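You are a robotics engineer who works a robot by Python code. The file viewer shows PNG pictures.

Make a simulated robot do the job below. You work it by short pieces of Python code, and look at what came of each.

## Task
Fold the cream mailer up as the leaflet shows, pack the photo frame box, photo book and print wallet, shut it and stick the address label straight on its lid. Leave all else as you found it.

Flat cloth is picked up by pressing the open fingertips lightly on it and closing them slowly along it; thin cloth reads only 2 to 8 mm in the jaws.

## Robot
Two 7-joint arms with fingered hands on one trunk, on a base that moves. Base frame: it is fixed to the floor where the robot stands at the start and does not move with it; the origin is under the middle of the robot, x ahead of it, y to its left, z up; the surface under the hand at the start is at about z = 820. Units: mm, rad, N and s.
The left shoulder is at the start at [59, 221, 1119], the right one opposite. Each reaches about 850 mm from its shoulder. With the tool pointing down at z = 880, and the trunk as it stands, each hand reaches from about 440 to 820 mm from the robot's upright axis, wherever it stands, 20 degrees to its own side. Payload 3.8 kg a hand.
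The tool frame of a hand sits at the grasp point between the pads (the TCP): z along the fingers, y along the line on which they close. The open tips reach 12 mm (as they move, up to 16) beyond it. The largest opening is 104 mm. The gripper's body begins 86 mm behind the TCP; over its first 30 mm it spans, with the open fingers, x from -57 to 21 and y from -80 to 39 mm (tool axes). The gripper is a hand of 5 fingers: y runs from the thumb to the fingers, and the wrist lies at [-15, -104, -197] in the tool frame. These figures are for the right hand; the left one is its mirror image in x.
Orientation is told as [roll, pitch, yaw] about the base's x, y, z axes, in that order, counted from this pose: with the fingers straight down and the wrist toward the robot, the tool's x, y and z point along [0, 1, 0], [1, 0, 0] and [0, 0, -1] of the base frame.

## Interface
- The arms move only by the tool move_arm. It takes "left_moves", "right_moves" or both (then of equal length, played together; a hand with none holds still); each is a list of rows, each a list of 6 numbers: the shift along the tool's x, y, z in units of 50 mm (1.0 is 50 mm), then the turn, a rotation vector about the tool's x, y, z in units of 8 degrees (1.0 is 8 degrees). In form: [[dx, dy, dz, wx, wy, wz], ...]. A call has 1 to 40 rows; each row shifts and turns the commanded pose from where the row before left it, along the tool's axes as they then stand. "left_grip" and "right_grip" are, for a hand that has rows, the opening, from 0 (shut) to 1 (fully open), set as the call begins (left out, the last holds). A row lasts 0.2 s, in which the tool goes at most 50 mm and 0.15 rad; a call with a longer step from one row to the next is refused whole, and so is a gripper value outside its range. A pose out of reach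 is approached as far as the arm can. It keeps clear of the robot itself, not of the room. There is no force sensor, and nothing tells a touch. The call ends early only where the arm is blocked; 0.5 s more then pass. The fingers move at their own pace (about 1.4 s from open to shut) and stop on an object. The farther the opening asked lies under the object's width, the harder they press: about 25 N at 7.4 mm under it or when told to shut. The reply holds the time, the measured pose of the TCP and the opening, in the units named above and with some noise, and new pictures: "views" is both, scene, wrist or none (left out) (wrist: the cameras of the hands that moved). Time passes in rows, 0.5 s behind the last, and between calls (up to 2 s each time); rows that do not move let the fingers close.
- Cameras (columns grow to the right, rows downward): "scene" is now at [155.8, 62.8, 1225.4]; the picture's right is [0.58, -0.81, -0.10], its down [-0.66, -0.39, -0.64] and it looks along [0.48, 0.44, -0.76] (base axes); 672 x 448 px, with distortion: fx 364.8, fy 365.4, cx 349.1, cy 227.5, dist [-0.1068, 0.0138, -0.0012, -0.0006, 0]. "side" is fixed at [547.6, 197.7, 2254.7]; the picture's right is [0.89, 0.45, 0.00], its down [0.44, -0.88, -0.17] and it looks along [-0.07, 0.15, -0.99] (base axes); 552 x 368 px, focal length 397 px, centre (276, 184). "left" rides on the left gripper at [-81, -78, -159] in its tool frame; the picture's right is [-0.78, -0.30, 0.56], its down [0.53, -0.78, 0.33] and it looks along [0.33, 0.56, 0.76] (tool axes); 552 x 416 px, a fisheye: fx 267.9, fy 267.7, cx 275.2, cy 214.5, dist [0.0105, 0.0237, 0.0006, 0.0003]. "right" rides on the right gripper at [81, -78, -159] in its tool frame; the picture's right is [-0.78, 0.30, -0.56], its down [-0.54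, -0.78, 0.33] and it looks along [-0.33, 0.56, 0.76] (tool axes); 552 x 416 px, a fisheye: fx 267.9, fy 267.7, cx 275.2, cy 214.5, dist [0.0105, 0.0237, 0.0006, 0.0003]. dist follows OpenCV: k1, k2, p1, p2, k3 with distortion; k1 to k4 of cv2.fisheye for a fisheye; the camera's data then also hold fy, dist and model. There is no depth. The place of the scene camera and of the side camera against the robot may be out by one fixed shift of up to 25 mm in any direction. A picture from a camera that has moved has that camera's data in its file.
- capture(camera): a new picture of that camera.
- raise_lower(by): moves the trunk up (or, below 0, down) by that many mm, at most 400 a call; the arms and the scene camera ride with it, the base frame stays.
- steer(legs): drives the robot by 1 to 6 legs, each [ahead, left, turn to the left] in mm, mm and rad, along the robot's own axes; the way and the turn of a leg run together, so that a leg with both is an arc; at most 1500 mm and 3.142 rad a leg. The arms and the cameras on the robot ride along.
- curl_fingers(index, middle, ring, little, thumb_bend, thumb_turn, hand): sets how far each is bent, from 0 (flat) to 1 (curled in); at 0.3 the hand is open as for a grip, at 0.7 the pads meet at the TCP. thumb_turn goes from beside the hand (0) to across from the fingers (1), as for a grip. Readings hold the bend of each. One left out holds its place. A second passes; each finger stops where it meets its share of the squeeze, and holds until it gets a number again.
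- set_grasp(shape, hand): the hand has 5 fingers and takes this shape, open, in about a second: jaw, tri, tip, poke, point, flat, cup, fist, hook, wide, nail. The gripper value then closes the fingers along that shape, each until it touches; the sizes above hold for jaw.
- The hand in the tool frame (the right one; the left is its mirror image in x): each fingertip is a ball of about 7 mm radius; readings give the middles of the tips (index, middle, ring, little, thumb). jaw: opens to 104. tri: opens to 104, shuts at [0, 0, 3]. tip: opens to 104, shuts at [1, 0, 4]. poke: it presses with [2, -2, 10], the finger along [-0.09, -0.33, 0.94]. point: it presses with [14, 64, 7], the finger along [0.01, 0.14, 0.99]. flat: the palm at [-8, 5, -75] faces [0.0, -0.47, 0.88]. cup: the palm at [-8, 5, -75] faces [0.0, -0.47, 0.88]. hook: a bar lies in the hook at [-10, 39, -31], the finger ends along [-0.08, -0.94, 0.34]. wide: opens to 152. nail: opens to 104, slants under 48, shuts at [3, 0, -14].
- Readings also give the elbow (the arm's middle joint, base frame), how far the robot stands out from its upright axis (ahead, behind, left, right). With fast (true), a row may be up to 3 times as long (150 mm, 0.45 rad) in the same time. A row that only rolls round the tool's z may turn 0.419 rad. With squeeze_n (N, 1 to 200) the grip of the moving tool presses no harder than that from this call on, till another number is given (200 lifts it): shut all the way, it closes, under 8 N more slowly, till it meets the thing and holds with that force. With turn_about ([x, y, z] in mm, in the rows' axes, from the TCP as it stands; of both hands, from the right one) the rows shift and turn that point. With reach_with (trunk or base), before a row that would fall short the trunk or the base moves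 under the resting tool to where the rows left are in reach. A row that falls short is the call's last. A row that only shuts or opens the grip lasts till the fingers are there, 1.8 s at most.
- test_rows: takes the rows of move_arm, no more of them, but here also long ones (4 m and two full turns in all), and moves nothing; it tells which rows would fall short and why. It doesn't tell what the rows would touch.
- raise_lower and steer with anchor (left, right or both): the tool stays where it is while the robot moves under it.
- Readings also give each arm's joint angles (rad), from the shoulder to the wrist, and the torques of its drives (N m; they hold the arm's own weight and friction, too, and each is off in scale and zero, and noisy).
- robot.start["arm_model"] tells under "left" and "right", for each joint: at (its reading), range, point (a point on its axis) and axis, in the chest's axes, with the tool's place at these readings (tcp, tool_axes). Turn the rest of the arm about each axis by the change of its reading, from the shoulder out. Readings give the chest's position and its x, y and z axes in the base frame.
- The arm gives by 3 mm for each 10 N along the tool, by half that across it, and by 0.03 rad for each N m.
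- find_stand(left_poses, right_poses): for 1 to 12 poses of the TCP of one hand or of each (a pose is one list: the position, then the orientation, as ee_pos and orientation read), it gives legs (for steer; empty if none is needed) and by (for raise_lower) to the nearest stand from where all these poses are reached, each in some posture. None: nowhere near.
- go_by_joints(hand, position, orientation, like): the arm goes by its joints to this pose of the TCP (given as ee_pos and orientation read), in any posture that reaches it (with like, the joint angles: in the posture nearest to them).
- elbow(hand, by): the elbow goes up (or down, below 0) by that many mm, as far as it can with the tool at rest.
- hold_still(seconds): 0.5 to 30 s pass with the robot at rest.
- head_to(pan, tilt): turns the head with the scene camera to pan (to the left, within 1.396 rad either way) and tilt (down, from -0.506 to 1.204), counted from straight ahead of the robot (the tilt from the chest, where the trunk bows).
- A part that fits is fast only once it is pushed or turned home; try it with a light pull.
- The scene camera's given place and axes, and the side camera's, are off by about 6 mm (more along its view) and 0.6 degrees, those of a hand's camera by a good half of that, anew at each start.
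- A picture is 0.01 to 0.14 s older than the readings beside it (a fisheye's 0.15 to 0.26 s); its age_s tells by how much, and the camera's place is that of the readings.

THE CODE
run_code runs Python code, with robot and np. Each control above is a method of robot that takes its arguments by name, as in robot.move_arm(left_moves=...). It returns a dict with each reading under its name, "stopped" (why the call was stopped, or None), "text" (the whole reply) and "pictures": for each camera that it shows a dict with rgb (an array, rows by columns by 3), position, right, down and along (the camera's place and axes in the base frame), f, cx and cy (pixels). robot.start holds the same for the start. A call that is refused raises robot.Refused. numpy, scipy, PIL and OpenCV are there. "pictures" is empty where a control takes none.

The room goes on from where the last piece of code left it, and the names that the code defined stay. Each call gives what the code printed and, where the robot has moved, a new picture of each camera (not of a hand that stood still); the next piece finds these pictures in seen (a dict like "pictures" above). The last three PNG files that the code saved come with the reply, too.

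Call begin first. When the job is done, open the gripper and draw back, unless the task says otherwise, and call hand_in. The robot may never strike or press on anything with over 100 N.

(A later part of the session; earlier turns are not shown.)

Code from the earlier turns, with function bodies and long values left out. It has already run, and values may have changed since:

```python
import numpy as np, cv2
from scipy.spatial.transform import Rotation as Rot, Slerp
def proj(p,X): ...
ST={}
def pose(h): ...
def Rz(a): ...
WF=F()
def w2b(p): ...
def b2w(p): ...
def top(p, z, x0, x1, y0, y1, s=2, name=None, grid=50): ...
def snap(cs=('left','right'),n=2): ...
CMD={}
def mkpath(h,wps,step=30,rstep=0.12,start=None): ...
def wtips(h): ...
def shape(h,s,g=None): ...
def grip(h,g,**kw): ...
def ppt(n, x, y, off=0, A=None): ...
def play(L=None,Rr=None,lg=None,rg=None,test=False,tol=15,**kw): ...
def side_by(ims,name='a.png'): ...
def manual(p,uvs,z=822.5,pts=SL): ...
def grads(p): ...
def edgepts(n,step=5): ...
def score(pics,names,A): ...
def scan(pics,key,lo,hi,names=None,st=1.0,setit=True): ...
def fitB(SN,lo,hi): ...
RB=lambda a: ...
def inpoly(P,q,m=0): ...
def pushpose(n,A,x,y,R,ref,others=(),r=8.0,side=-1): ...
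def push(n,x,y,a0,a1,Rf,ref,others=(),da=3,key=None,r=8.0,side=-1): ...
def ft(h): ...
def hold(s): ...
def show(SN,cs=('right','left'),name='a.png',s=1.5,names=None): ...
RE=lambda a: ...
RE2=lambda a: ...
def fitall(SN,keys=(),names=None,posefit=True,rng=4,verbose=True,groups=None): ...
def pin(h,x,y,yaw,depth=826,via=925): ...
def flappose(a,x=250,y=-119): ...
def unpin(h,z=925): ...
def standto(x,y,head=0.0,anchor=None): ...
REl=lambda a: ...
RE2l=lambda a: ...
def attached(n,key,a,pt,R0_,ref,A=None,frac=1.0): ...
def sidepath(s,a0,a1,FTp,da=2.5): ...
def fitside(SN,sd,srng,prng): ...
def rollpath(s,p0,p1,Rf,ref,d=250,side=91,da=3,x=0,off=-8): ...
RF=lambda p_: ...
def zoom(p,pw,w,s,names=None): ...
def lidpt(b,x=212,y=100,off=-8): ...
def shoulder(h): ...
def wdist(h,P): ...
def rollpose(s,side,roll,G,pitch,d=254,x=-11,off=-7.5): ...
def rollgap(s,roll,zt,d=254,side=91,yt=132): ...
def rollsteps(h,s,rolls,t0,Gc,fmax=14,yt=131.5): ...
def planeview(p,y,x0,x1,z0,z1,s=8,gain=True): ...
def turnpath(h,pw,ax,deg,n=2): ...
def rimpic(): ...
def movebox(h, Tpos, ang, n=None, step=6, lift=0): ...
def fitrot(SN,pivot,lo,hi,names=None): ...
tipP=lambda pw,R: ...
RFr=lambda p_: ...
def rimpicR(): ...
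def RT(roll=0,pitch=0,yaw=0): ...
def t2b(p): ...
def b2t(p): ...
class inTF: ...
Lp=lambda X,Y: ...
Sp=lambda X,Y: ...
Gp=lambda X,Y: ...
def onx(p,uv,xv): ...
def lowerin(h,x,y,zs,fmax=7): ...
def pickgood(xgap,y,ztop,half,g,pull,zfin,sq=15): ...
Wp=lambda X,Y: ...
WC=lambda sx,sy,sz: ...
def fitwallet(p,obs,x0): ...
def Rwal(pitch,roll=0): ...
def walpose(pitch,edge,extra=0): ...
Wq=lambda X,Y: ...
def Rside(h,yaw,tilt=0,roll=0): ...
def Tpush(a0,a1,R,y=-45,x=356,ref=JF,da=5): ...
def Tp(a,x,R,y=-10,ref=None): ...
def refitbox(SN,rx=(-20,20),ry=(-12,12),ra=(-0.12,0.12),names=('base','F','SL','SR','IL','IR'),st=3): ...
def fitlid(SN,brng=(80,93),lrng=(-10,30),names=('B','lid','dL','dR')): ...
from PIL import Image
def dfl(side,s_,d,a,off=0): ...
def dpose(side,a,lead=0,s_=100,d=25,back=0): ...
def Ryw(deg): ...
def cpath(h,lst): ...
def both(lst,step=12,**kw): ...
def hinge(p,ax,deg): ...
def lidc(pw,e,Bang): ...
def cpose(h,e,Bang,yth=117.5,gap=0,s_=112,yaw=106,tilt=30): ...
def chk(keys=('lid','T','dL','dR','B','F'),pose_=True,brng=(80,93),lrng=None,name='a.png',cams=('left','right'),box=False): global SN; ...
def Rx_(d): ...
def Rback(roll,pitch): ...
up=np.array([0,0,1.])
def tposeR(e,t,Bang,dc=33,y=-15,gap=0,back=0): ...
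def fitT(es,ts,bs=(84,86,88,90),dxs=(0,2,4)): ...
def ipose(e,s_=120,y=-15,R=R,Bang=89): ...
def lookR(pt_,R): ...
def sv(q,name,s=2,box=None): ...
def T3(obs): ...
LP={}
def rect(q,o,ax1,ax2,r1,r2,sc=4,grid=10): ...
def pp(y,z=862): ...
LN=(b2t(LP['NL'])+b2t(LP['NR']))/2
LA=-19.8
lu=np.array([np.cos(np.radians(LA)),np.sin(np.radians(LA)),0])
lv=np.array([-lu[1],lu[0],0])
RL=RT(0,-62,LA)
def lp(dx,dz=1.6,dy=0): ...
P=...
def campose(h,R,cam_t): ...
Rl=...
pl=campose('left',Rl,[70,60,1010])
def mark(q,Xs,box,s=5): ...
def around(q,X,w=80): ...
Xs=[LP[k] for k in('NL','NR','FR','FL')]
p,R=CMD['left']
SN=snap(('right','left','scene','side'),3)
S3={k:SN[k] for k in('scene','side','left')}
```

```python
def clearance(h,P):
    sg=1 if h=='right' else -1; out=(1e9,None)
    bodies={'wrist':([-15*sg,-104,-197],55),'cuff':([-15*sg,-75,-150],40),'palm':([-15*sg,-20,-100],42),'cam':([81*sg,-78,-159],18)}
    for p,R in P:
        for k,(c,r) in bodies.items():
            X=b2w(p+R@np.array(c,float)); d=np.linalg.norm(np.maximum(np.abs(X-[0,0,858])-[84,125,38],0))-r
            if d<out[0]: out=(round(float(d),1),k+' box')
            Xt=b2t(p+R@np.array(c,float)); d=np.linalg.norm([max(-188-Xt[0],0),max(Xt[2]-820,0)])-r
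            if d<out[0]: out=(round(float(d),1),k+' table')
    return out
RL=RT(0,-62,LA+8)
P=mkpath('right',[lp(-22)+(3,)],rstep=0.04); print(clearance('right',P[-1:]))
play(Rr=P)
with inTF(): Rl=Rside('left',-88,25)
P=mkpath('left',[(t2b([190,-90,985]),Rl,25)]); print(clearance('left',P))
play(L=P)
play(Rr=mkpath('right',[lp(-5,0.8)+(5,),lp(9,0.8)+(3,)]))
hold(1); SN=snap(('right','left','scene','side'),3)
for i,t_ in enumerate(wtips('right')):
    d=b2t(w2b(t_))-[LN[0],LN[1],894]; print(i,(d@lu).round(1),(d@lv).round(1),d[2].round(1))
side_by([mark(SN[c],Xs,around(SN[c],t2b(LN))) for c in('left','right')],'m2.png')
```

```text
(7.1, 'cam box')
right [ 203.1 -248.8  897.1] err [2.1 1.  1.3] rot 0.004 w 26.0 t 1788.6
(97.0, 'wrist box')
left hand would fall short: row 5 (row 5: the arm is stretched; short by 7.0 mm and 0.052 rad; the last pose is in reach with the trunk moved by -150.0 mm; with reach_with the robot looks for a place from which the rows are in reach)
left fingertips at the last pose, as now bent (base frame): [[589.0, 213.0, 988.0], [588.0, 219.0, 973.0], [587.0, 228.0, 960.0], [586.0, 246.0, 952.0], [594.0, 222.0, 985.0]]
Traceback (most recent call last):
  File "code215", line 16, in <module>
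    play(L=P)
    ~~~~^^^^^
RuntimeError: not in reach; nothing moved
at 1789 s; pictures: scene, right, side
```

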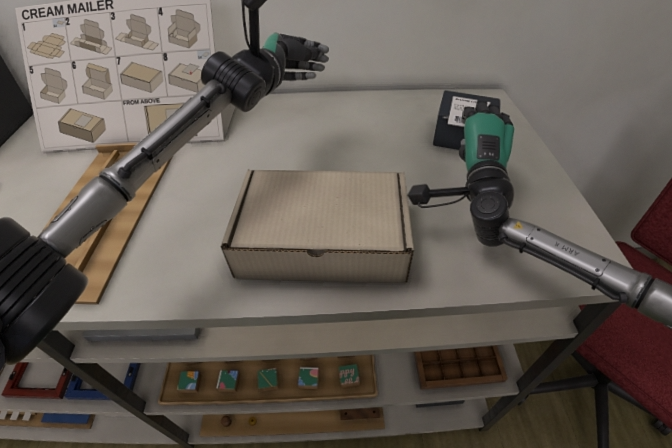

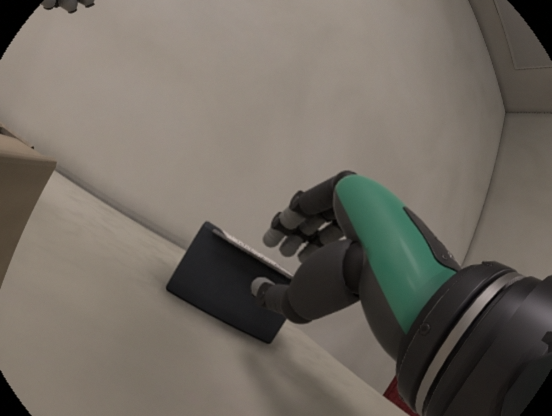

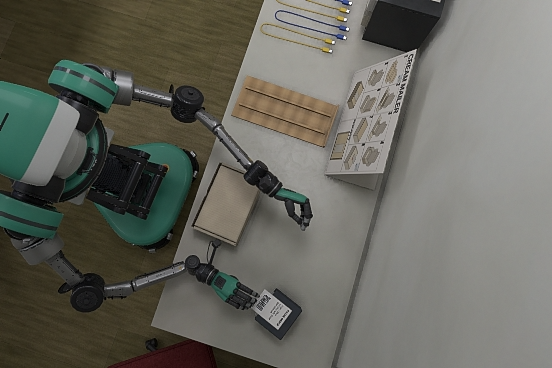

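```python
with inTF(): Rl=Rside('left',-82,22)
P=mkpath('left',[(t2b([165,-60,985]),Rl,25)]); print(clearance('left',P))
play(L=P)
play(Rr=mkpath('right',[lp(-5,0.8)+(5,),lp(8,0.8)+(3,)]))
hold(1); SN=snap(('right','left','scene','side'),3)
def tipsL():
    for i,t_ in enumerate(wtips('right')):
        d=b2t(w2b(t_))-[LN[0],LN[1],894]; print(i,(d@lu).round(1),(d@lv).round(1),d[2].round(1))
tipsL()
side_by([mark(SN[c],Xs,around(SN[c],t2b(LN),60),7) for c in('left','right')],'m2.png')
```

```text
(93.9, 'wrist box')
left [230.2 -36.9 984.8] err [ 2.   0.2 -0.2] rot 0.005 w 0.0 t 1789.8
right [ 232.8 -257.6  896.3] err [ 2.8 -0.3  1.3] rot 0.004 w 26.0 t 1791.9
0 22.2 7.9 17.9
1 25.6 -8.8 17.6
2 23.3 -24.9 20.2
3 16.9 -42.4 27.6
4 3.2 -0.7 -18.2
at 1793 s; pictures: scene, right, left, side, m2.png
```

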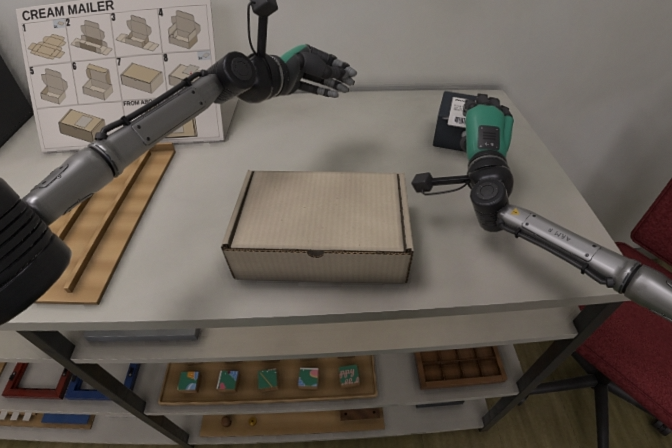

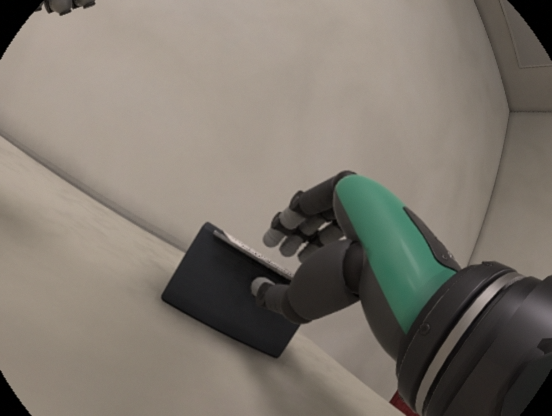

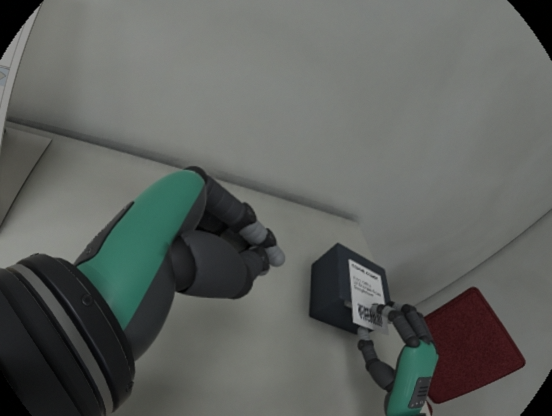

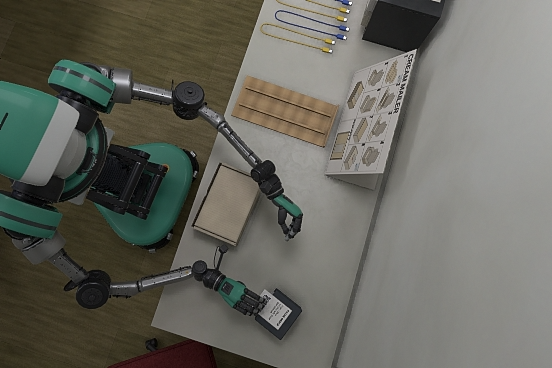

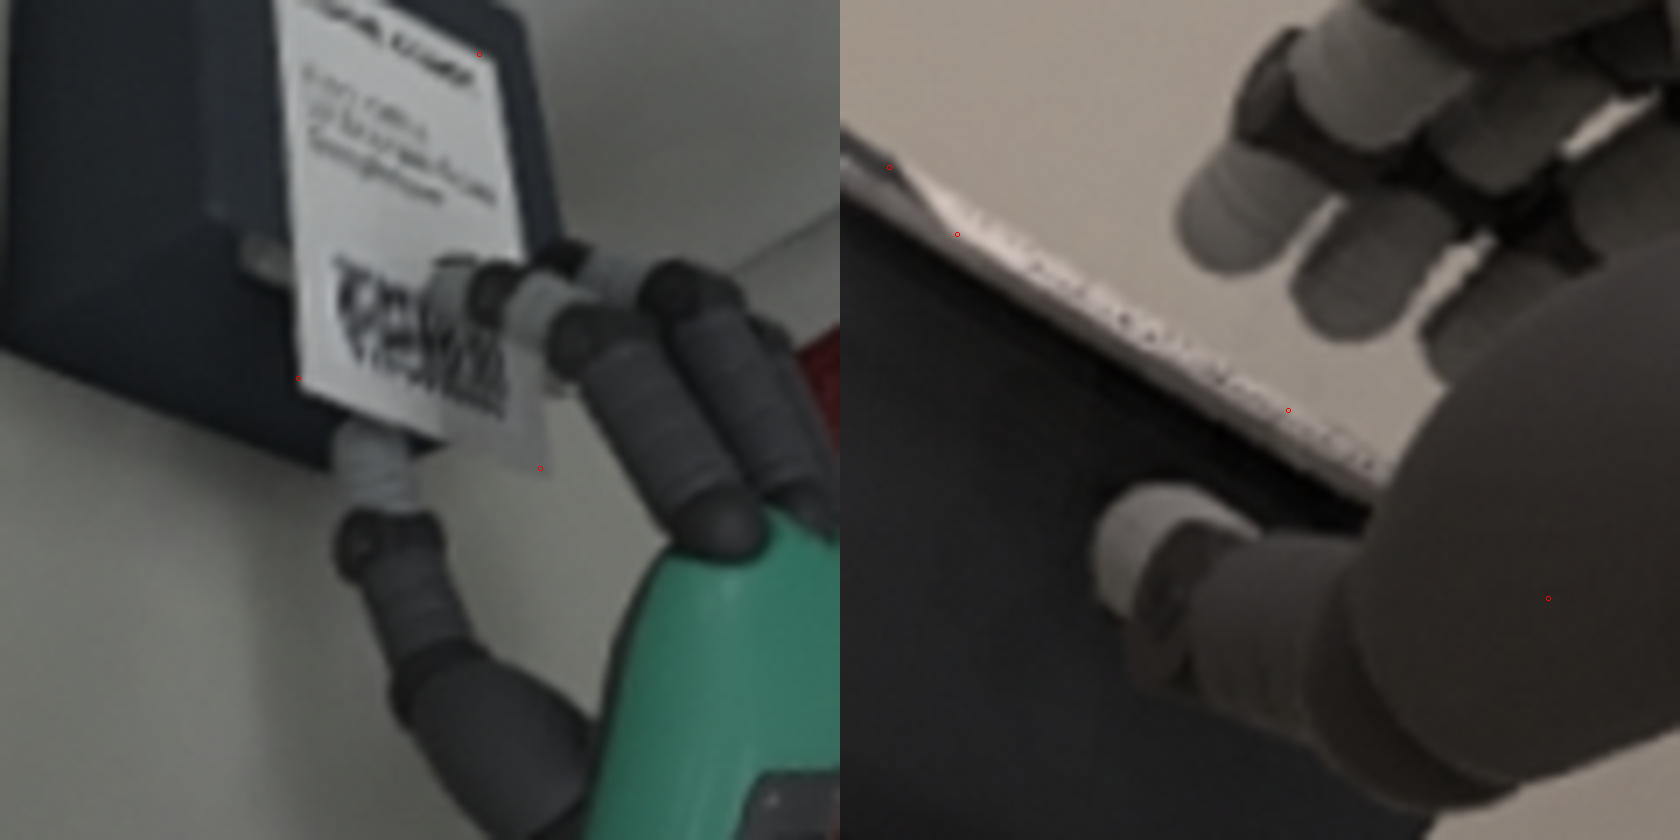

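```python
grip('right',0.08,squeeze_n=10); hold(0.5)
grip('right',0.0,squeeze_n=10); hold(1.5)
SN=snap(('right','left','scene','side'),3)
tipsL(); print(ST['right_fingertips'],ST['right_width'])
side_by([mark(SN[c],Xs,around(SN[c],t2b(LN+30*lu),70),6) for c in('left','right')],'m3.png')
```

```text
0 14.8 6.7 6.3
1 16.4 -10.4 7.0
2 14.5 -28.1 6.1
3 5.4 -44.0 11.1
4 7.2 -0.3 -4.2
[[6.0, 5.8, 4.1], [-11.1, 6.0, 3.1], [-28.4, 3.1, -0.3], [-42.9, 2.3, -12.5], [0.2, -7.5, 1.5]] 2.2
at 1798 s; pictures: scene, right, side, m3.png
```

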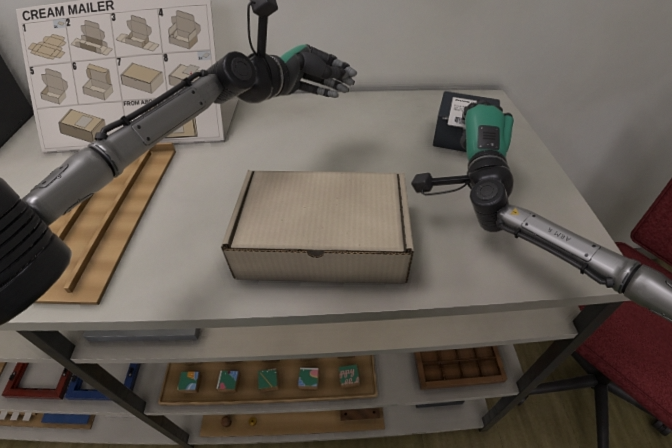

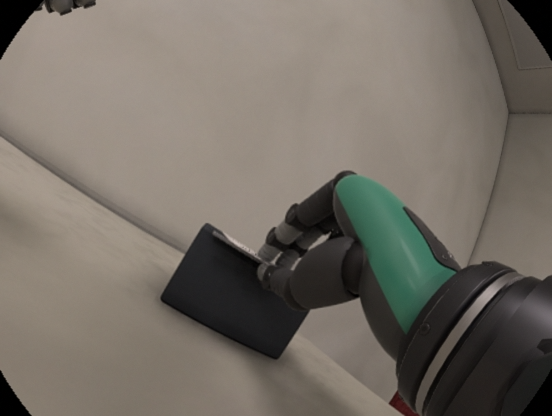

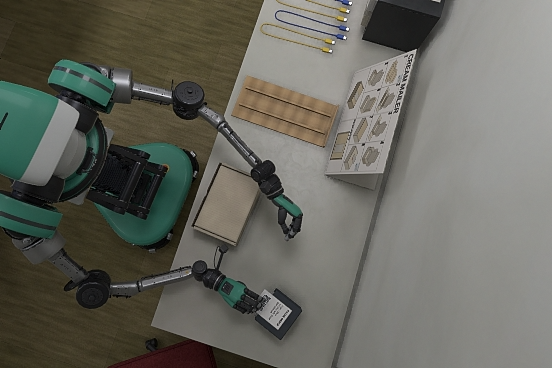

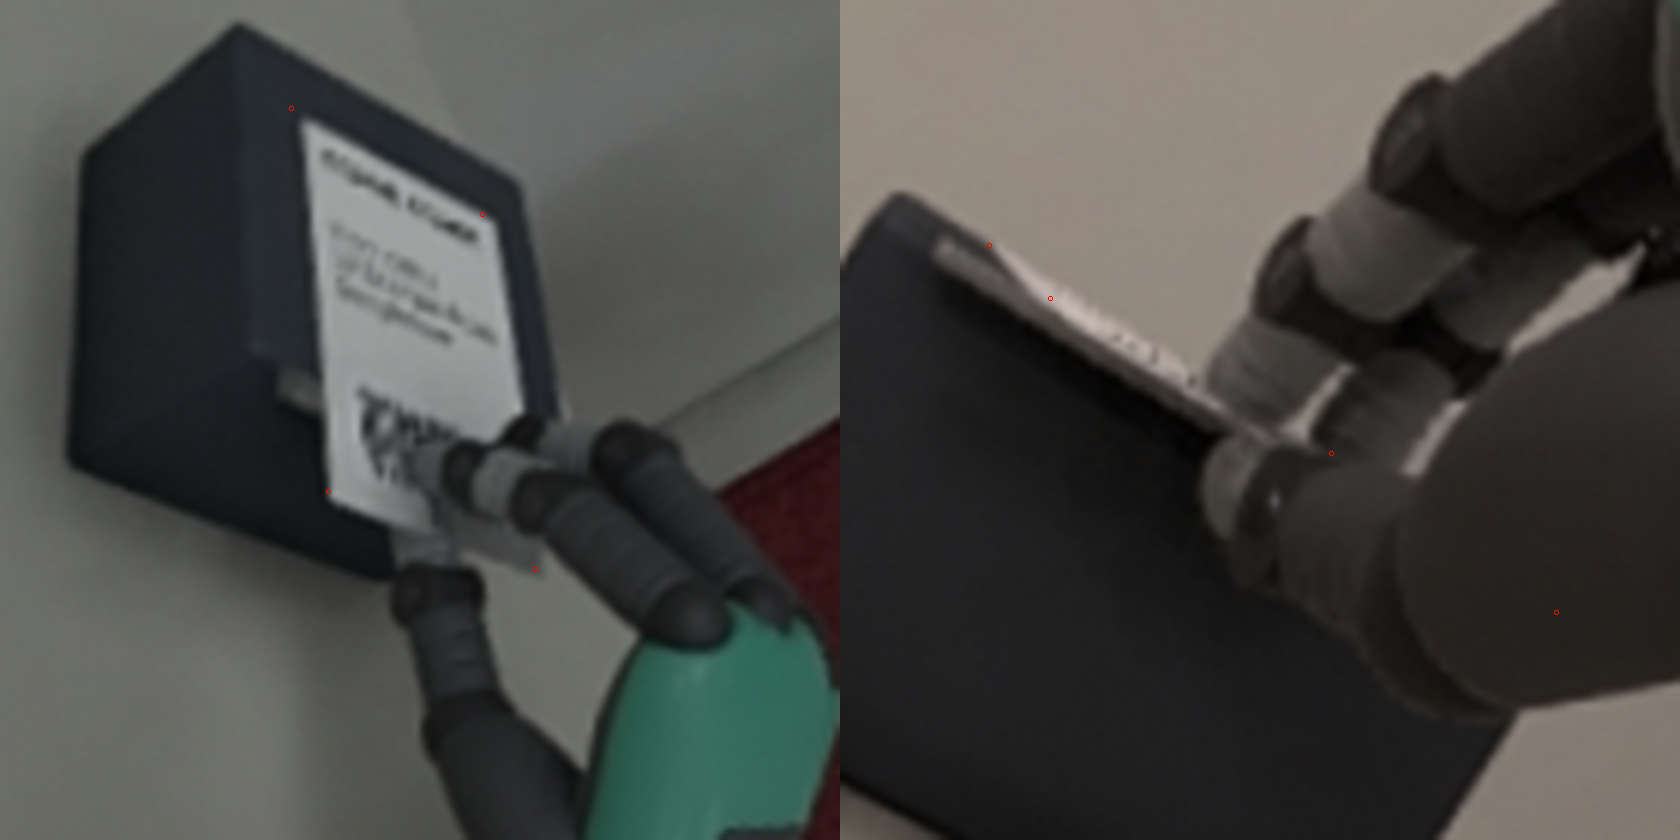

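```python
play(Rr=mkpath('right',[lp(6,13)+(1.5,)]),tol=30)
hold(1); SN=snap(('right','left','scene','side'),3)
tipsL(); print(ST['right_fingertips'],ST['right_width'])
Xd=Xs+[LP[k] for k in('dFL','dBL','dBR','bFR')]
side_by([mark(SN[c],Xd,around(SN[c],t2b(LN+30*lu),70),6) for c in('left','right')],'m4.png')
```

```text
right [ 232.1 -256.6  909. ] err [4.  0.3 1.8] rot 0.006 w 0.6 t 1800.3
0 14.5 7.9 17.8
1 17.1 -7.9 18.1
2 15.5 -25.4 18.9
3 6.8 -42.3 21.9
4 8.3 1.9 7.7
[[5.7, 5.0, 3.8], [-10.3, 5.5, 3.9], [-27.4, 4.3, -0.1], [-42.9, 1.8, -11.2], [0.6, -7.2, 2.3]] 0.0
at 1802 s; pictures: scene, right, side, m4.png
```

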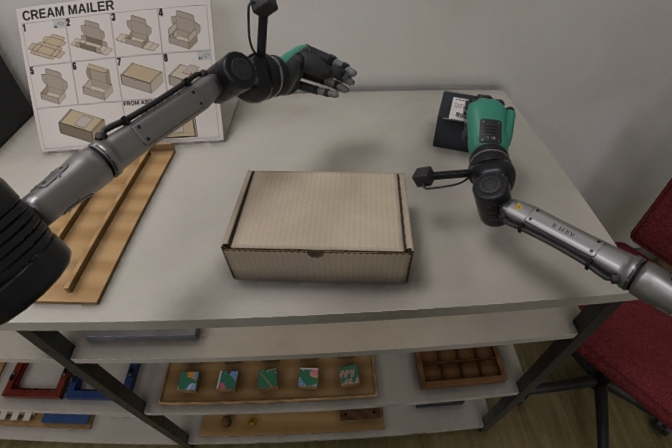

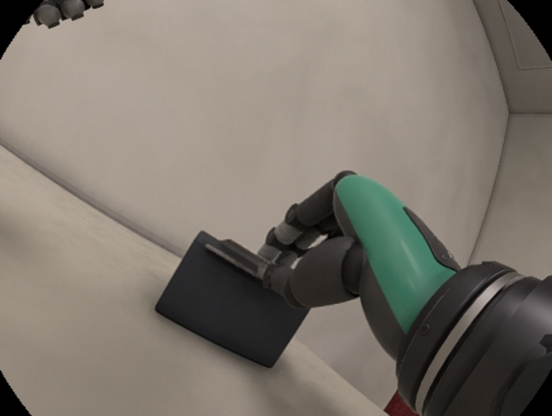

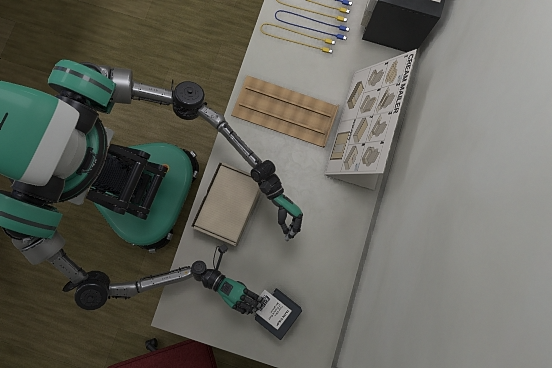

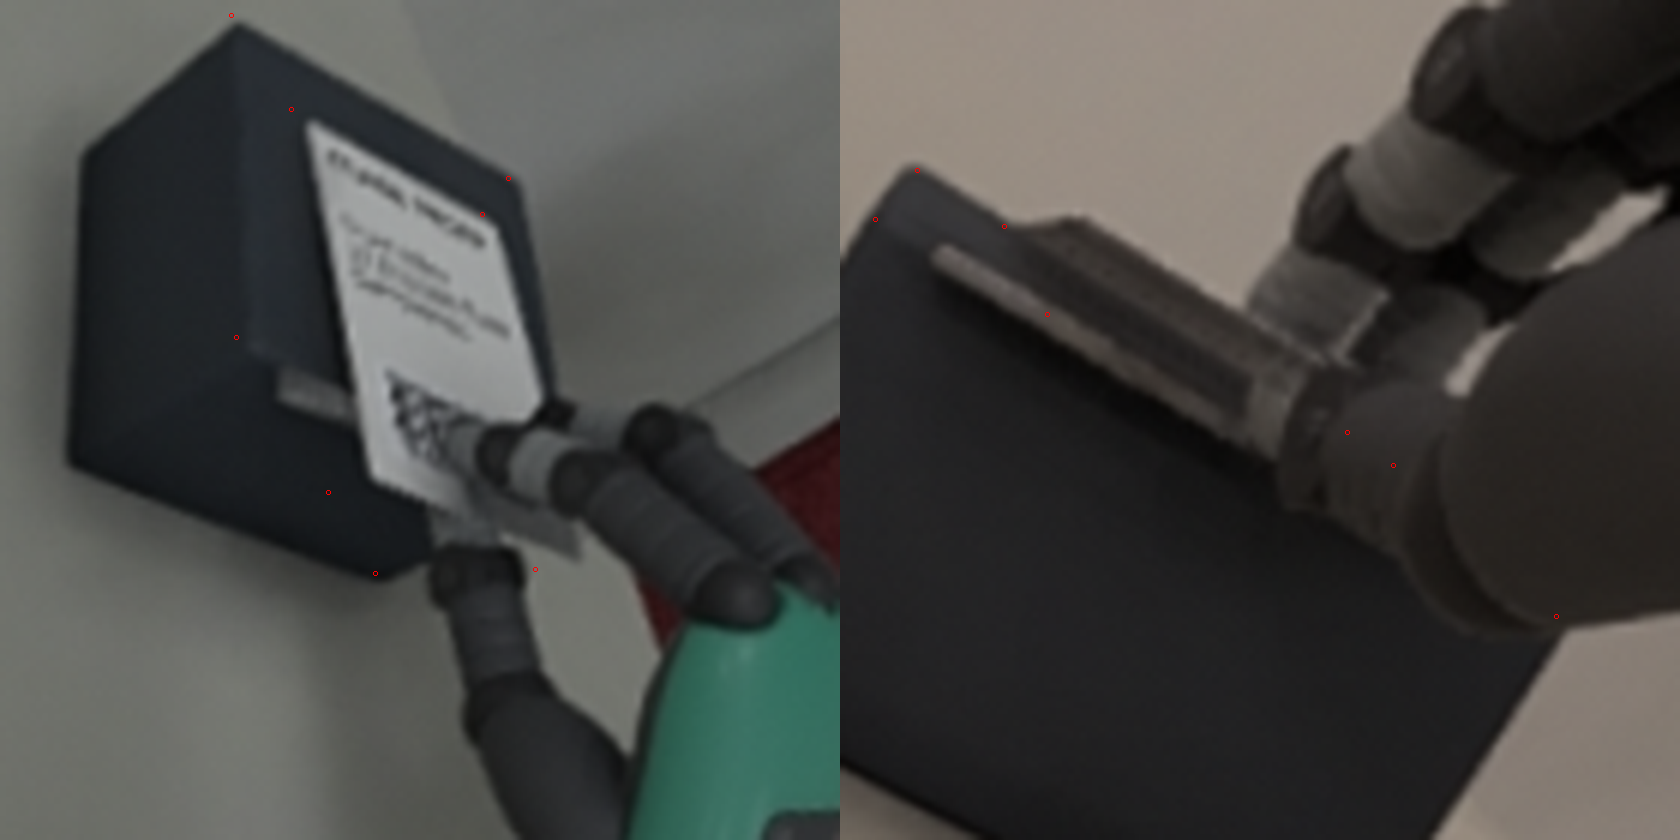

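```python
P=[lp(5+106*(1-np.cos(np.radians(a))),0.8+106*np.sin(np.radians(a))) for a in np.arange(9,34,2.0)]
play(Rr=P)
play(Rr=mkpath('right',[lp(20,95)+(5,)]))
hold(1); SN=snap(('right','left','scene','side'),3)
print(ST['right_fingertips'],ST['right_width'])
side_by([mark(SN[c],Xd,around(SN[c],pose('right')[0],90),5) for c in('left','right')],'m5.png')
```

```text
right [ 245.3 -262.1  954.7] err [ 1.7 -1.2  2. ] rot 0.002 w 0.0 t 1804.8
right [ 244.9 -260.2  991.4] err [3.2 0.2 2.2] rot 0.003 w 0.0 t 1806.7
[[5.2, 4.7, 4.1], [-11.9, 5.4, 4.1], [-27.6, 3.4, -0.1], [-42.3, 1.6, -11.8], [0.0, -5.7, 1.2]] 0.0
at 1808 s; pictures: scene, right, side, m5.png
```

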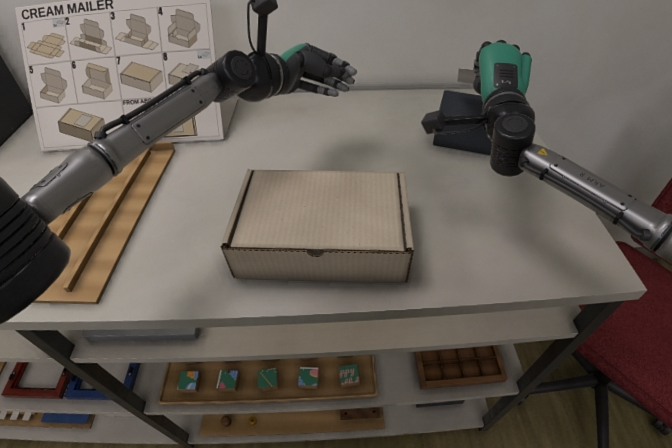

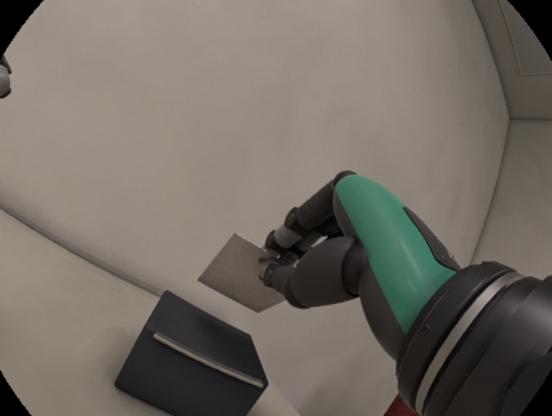

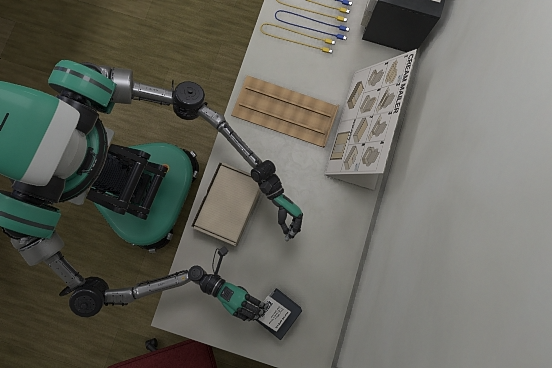

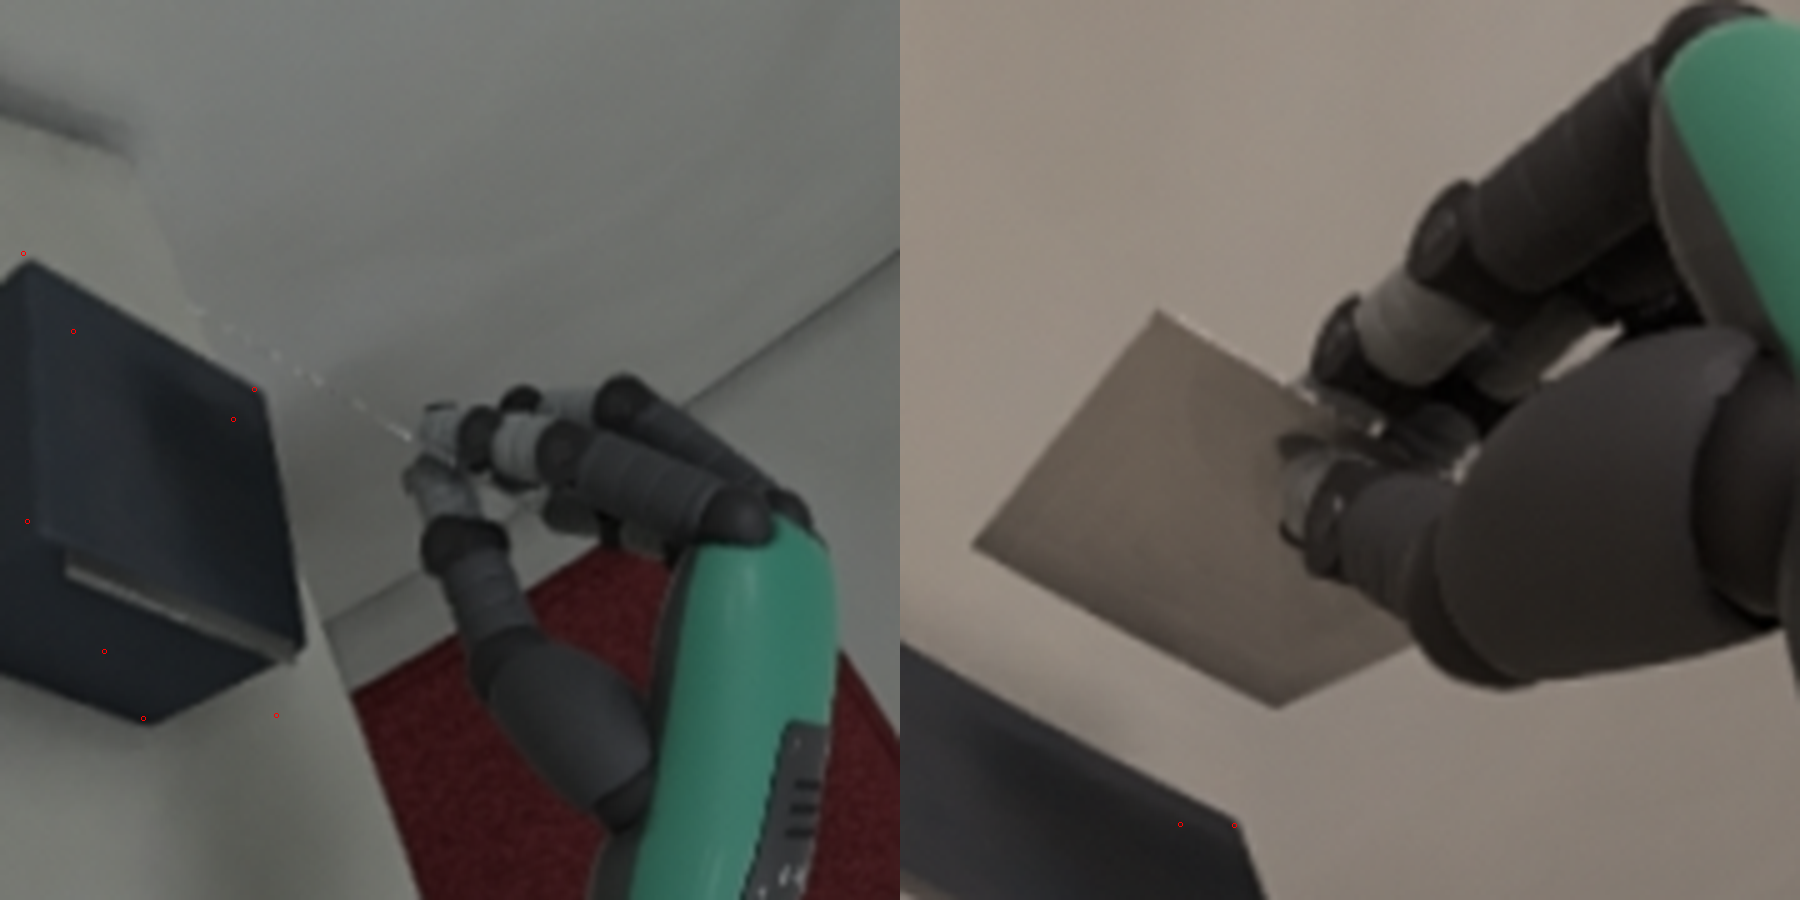

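```python
from scipy.optimize import least_squares
LW,LL=76.3,115.3
LC={'NL':(0,LW/2),'NR':(0,-LW/2),'FR':(LL,-LW/2),'FL':(LL,LW/2)}
def labpts(x,keys=('NL','NR','FR','FL')):
    # label frame in the tool: origin at near-edge middle; a = along, b = left, normal up
    R0=np.array([[0,0,1],[1,0,0],[0,1,0.]]).T
    Q=Rot.from_rotvec(np.radians(x[3:6])).as_matrix()@R0
    return np.array([x[:3]+Q@np.array([*LC[k],0.]) for k in keys]),Q
b=around(SN['right'],pose('right')[0],90)
def px(b,s_,x,y): return np.array([b[0]+(x+.5)/s_-.5,b[1]+(y+.5)/s_-.5])
obsR={'NL':px(b,5,1157-900,309),'FL':px(b,5,971-900,545),'FR':px(b,5,1277-900,710)}
bl=around(SN['left'],pose('right')[0],90); lineL=[px(bl,5,205,312),px(bl,5,410,439)]
pT,RTt=SN['right']['tool']
def res(x):
    r=[]
    for k,uv in obsR.items(): r+=list(proj(SN['right'],pT+labpts(x,[k])[0]@RTt.T)[0]-uv)
    P,Q=labpts(x); r.append(2*(Q[:,2]@(np.array([0,-0.5,2.6])-x[:3])))
    d=lineL[1]-lineL[0]; n_=np.array([-d[1],d[0]])/np.linalg.norm(d)
    r+=list(0.5*(proj(SN['left'],pT+P@RTt.T)-lineL[0])@n_)
    return r
sol=least_squares(res,[0,0,-10,10,0,0]); LX=sol.x; print(LX,np.round(sol.fun,1)); P,Q=labpts(LX); print(P,Q.round(3))
side_by([mark(SN[c],pT+P@RTt.T,around(SN[c],pT,w),s_) for c,w,s_ in(('left',80,5),('right',80,5),('side',40,10))],'m6.png')
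```

```text
[ 0.4  0.5 -7.6  7.  -8.8  4.2] [ 0.  -0.1  0.4  0.2 -0.4 -0.1  0.4 -0.6 -0.8 -0.3  0.1]
[[ 38.    3.   -1.6]
 [-37.1  -1.9 -13.6]
 [-54.2 -16.6  99.5]
 [ 21.  -11.7 111.5]] [[-0.1  1.  -0.1]
 [-0.1  0.1  1. ]
 [ 1.   0.2  0.1]]
at 1808 s; pictures: none, as the robot has not moved
```

View /workdir/runs/start0/m6.png

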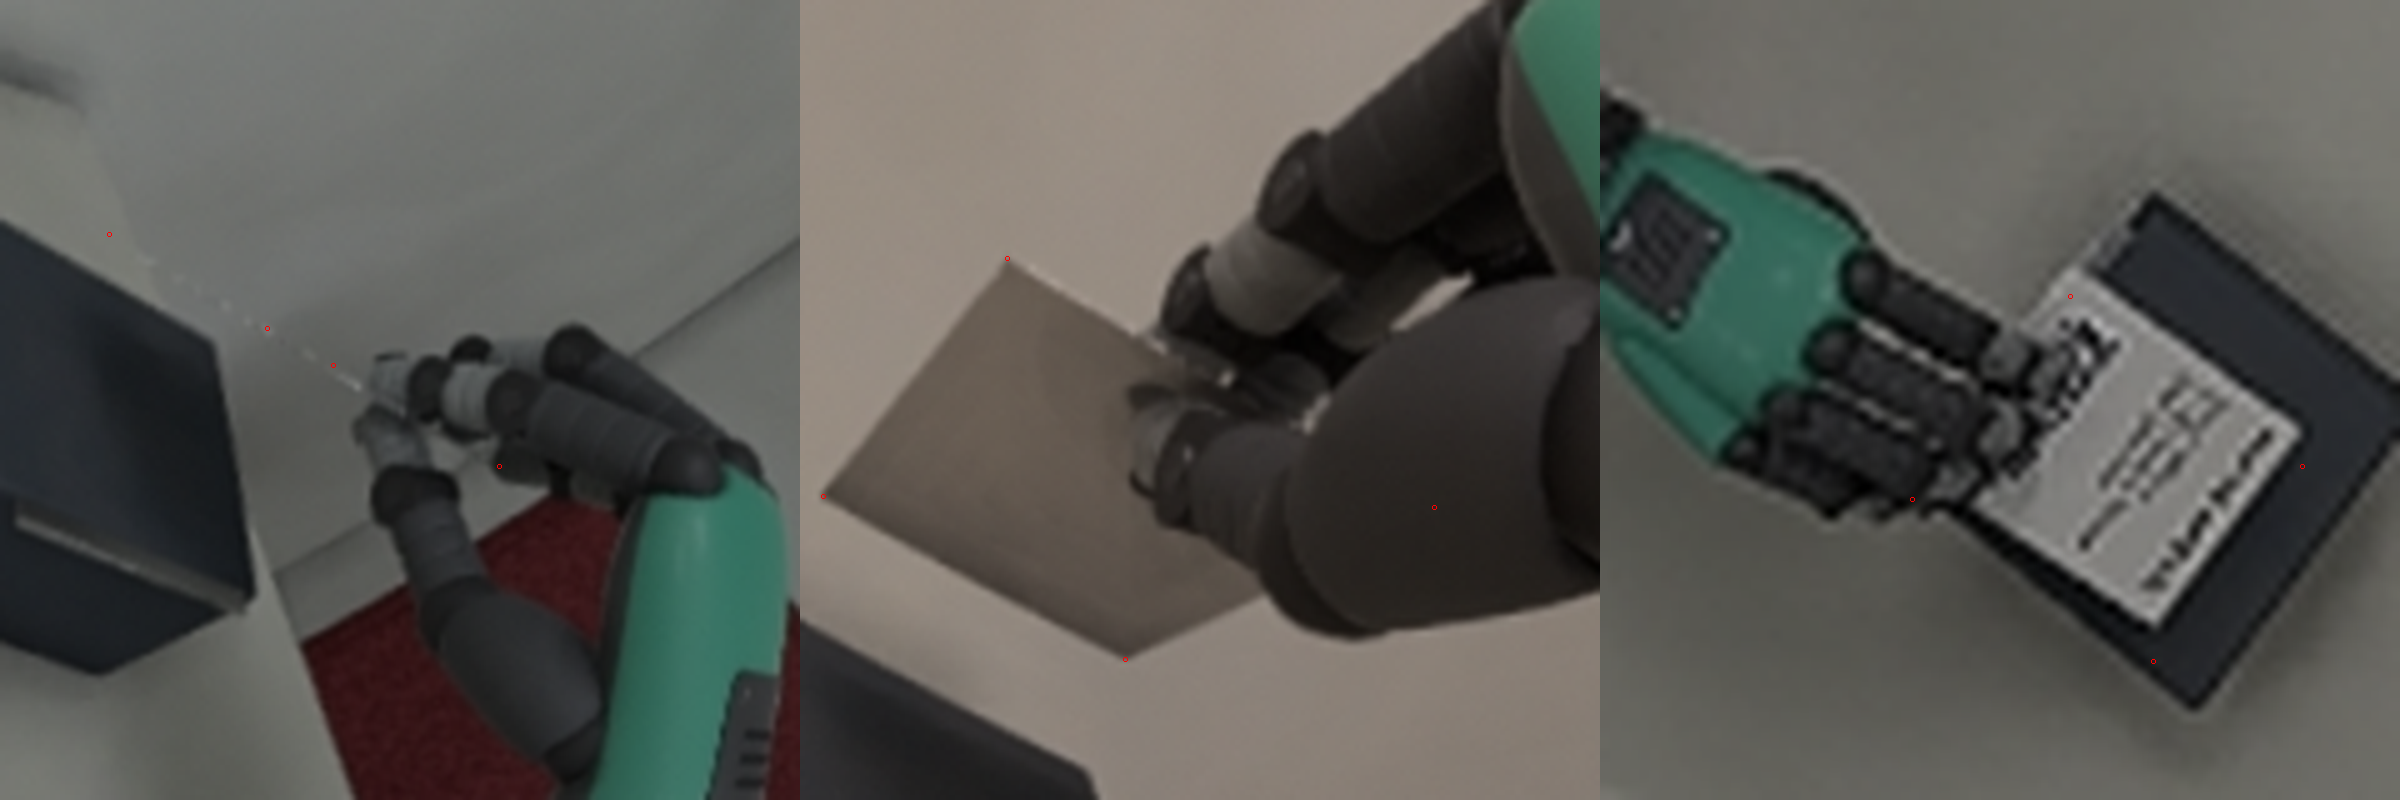

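```python
def placepose(phi,gap,xf=59.7,yc=-19,yaw=0,zl=895.5,roll=0):
    Ql=Rz(WF.a+np.radians(yaw))@Ryw(phi)@Rx_(roll)      # label axes in base
    o=w2b([xf,yc,zl+gap])-Ql@np.array([LL,0,0])
    P_,Q=labpts(LX); R=Ql@Q.T
    return (o-R@LX[:3],R)
p,R=placepose(19,0)
print(b2w(p),'wrist',b2t(p+R@np.array([-15,-104,-197])),clearance('right',[(p,R)]))
for t_ in ((0,-13,3),(0,-25,-16),(0,-34,-35),(0,-43,-47),(0,-50,-85)): print(b2w(p+R@np.array(t_,float)))
PRp=mkpath('right',[(t2b([60,-250,1040]),RT(0,-68,0),20),placepose(22,110)+(20,),placepose(19,30)+(15,),placepose(19,0)])
print(play(Rr=PRp,test=True),clearance('right',PRp))
shape('left','point'); hold(2)
LPT=np.array(ST['left_fingertips'][0],float); print(LPT)
Rpin=Rback(-12,-10)
def pinpose(x,y,z): return (w2b([x,y,z])-Rpin@LPT,Rpin)
PL=mkpath('left',[pinpose(90,0,1010)+(25,),pinpose(51,-19,925)+(20,)]); print(play(L=PL,test=True),clearance('left',PL))
```

```text
[-42.1 -18.3 930.9] wrist [-314.9  -48.9  871.1] (25.1, 'palm box')
[-41.8 -18.6 917.6]
[-62.6 -22.4 909.9]
[-82.7 -26.  905.1]
[-96.1 -28.4 898.8]
[-134.2  -34.8  899.9]
True (25.1, 'palm box')
[-13.5  62.9   0.2]
True (71.5, 'palm box')
at 1812 s; pictures: scene, left, side
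```

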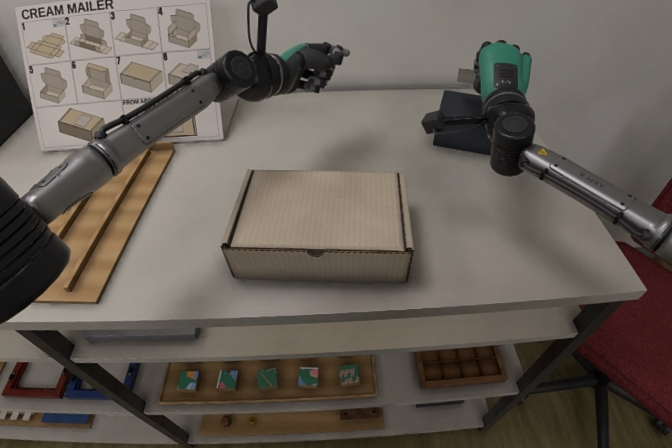

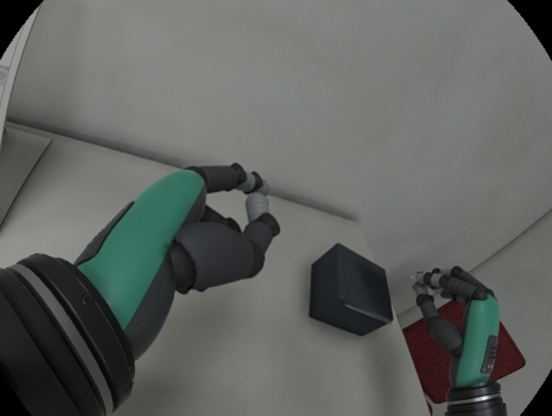

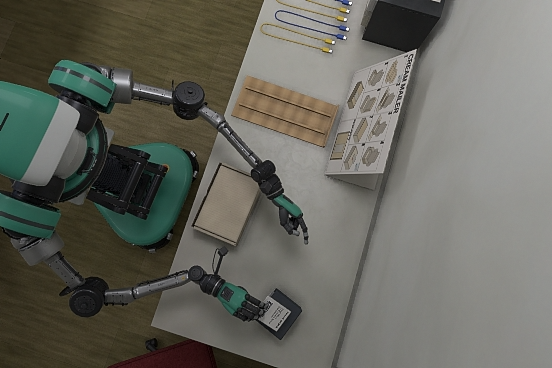

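```python
Rpin=Rback(-6,-10)
play(L=mkpath('left',[pinpose(90,0,1010)+(25,),pinpose(51,-19,925)+(20,)]))
hold(1); print(wtips('left'))
SN=snap(('right','left','scene','side'),3)
S3={k:SN[k] for k in('scene','side','left')}
fitall(S3,['lid','B','F'],names=['F','lid','SL','SR'],posefit=True,rng=2)
play(L=mkpath('left',[pinpose(51,-19,908)+(6,)]))
for z in (907,905,904,903,902,901,900,899,898):
    play(L=[pinpose(51,-19,z)],quiet=True); zs=[]
    for i in range(3): hold(0.5); zs.append(b2w(pose('left')[0]+pose('left')[1]@LPT))
    print(z,np.mean(zs,0).round(1))
play(L=mkpath('left',[pinpose(51,-19,912)+(4,),pinpose(70,20,985)+(15,)]))
top(S3['left'],895,-110,110,-150,150,s=3,name='t0.png',grid=50)
```

```text
left [ 68.1  44.1 921.2] err [2.7 0.5 0.1] rot 0.002 w 96.2 t 1817.4
[[ 53.9 -18.6 924.9]
 [ 68.8  56.9 978.1]
 [ 82.6  60.  985.9]
 [ 93.3  60.9 991.6]
 [ 45.2  15.6 946.7]]
fit 1.83->1.94 d [-0.2 -2. ] 0.007 {'lid': 91.8, 'B': 89.5, 'F': 85.4} T [-59.2  -3.8] -0.086
left [ 68.6  45.5 903.6] err [ 2.7  2.  -0.5] rot 0.004 w 96.2 t 1819.8
907 [ 54.7 -19.2 907.8]
905 [ 53.2 -19.7 905.8]
904 [ 53.  -19.4 905.3]
903 [ 53.3 -19.4 904.8]
902 [ 53.6 -19.9 903.6]
901 [ 52.5 -18.9 902.4]
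900 [ 52.  -19.9 900.8]
899 [ 53.1 -19.  900.3]
898 [ 53.  -19.  900.2]
left [ 87.8  81.6 982.2] err [ 2.9 -0.8  1.1] rot 0.004 w 96.2 t 1840.3
Traceback (most recent call last):
  File "code222", line 13, in <module>
    top(S3['left'],895,-110,110,-150,150,s=3,name='t0.png',grid=50)
    ~~~^^^^^^^^^^^^^^^^^^^^^^^^^^^^^^^^^^^^^^^^^^^^^^^^^^^^^^^^^^^^
  File "code208", line 3, in rect
    a=np.arange(r1[0],r1[1],1/sc); b=np.arange(r2[1],r2[0],-1/sc); A_,B_=np.meshgrid(a,b)
                ~~^^^
TypeError: 'int' object is not subscriptable
at 1840 s; pictures: scene, left, side
```

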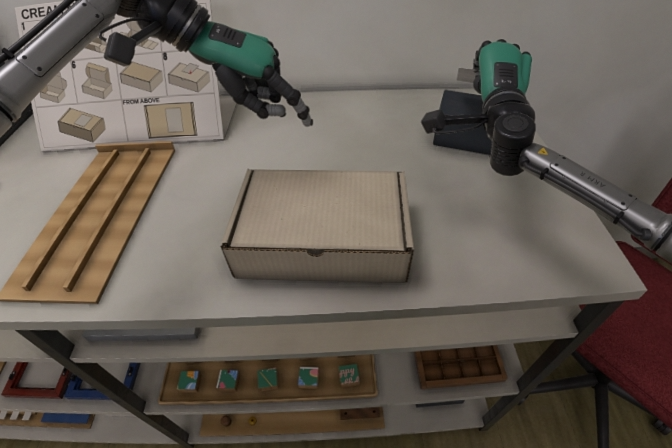

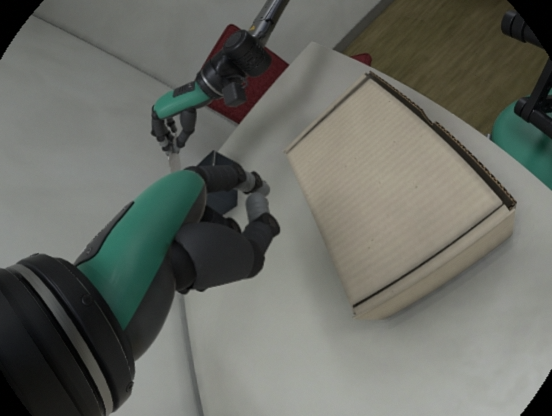

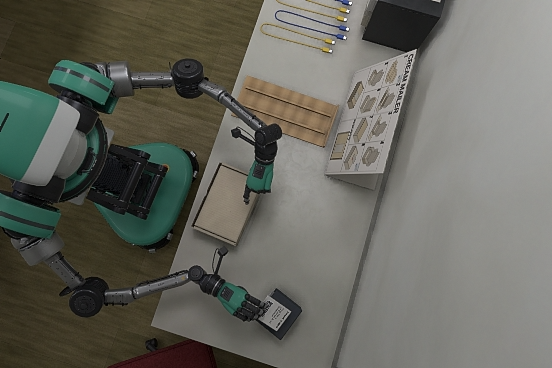

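```python
PRp=mkpath('right',[(t2b([60,-250,1040]),RT(0,-68,0),15),placepose(22,100,xf=30,yc=-70)+(15,),placepose(19,25)+(10,)])
d=min(np.linalg.norm(p+R@np.array([0,-14,105.])-w2b(wtips('left')[0])) for p,R in PRp); print('min dist label-left tip',d)
play(L=mkpath('left',[pinpose(75,45,990)+(15,)]))
play(Rr=PRp)
hold(1.5); SN=snap(('right','left','scene','side'),4)
pT,RTt=SN['right']['tool']; P,Q=labpts(LX); Xl=pT+P@RTt.T; print([b2w(x).round(1).tolist() for x in Xl])
Xb=[w2b(ppt('lid',x,y,-1.5)) for x,y in((151.5,111.5),(151.5,-111.5),(305,111.5),(305,-111.5))]
ims=[mark(SN[c],list(Xl)+Xb,around(SN[c],Xl.mean(0),w),s_) for c,w,s_ in(('left',140,4),('right',110,5))]
ims[0].save('n0.png'); ims[1].save('n1.png'); mark(SN['scene'],list(Xl)+Xb,around(SN['scene'],Xl.mean(0),110),5).save('n2.png')
```

```text
min dist label-left tip 62.25169043575613
left [ 93.9 106.8 986.1] err [ 4.  -0.6  0. ] rot 0.004 w 96.2 t 1841.1
right [-40.7 -18.9 958.8] err [ 1.4 -0.6  2.9] rot 0.004 w 0.0 t 1848.8
[[-48.1, 18.0, 961.1], [-48.1, -58.3, 960.9], [61.2, -58.3, 924.1], [61.2, 18.0, 924.3]]
at 1851 s; pictures: scene, right, left, side, n0.png, n1.png, n2.png
```

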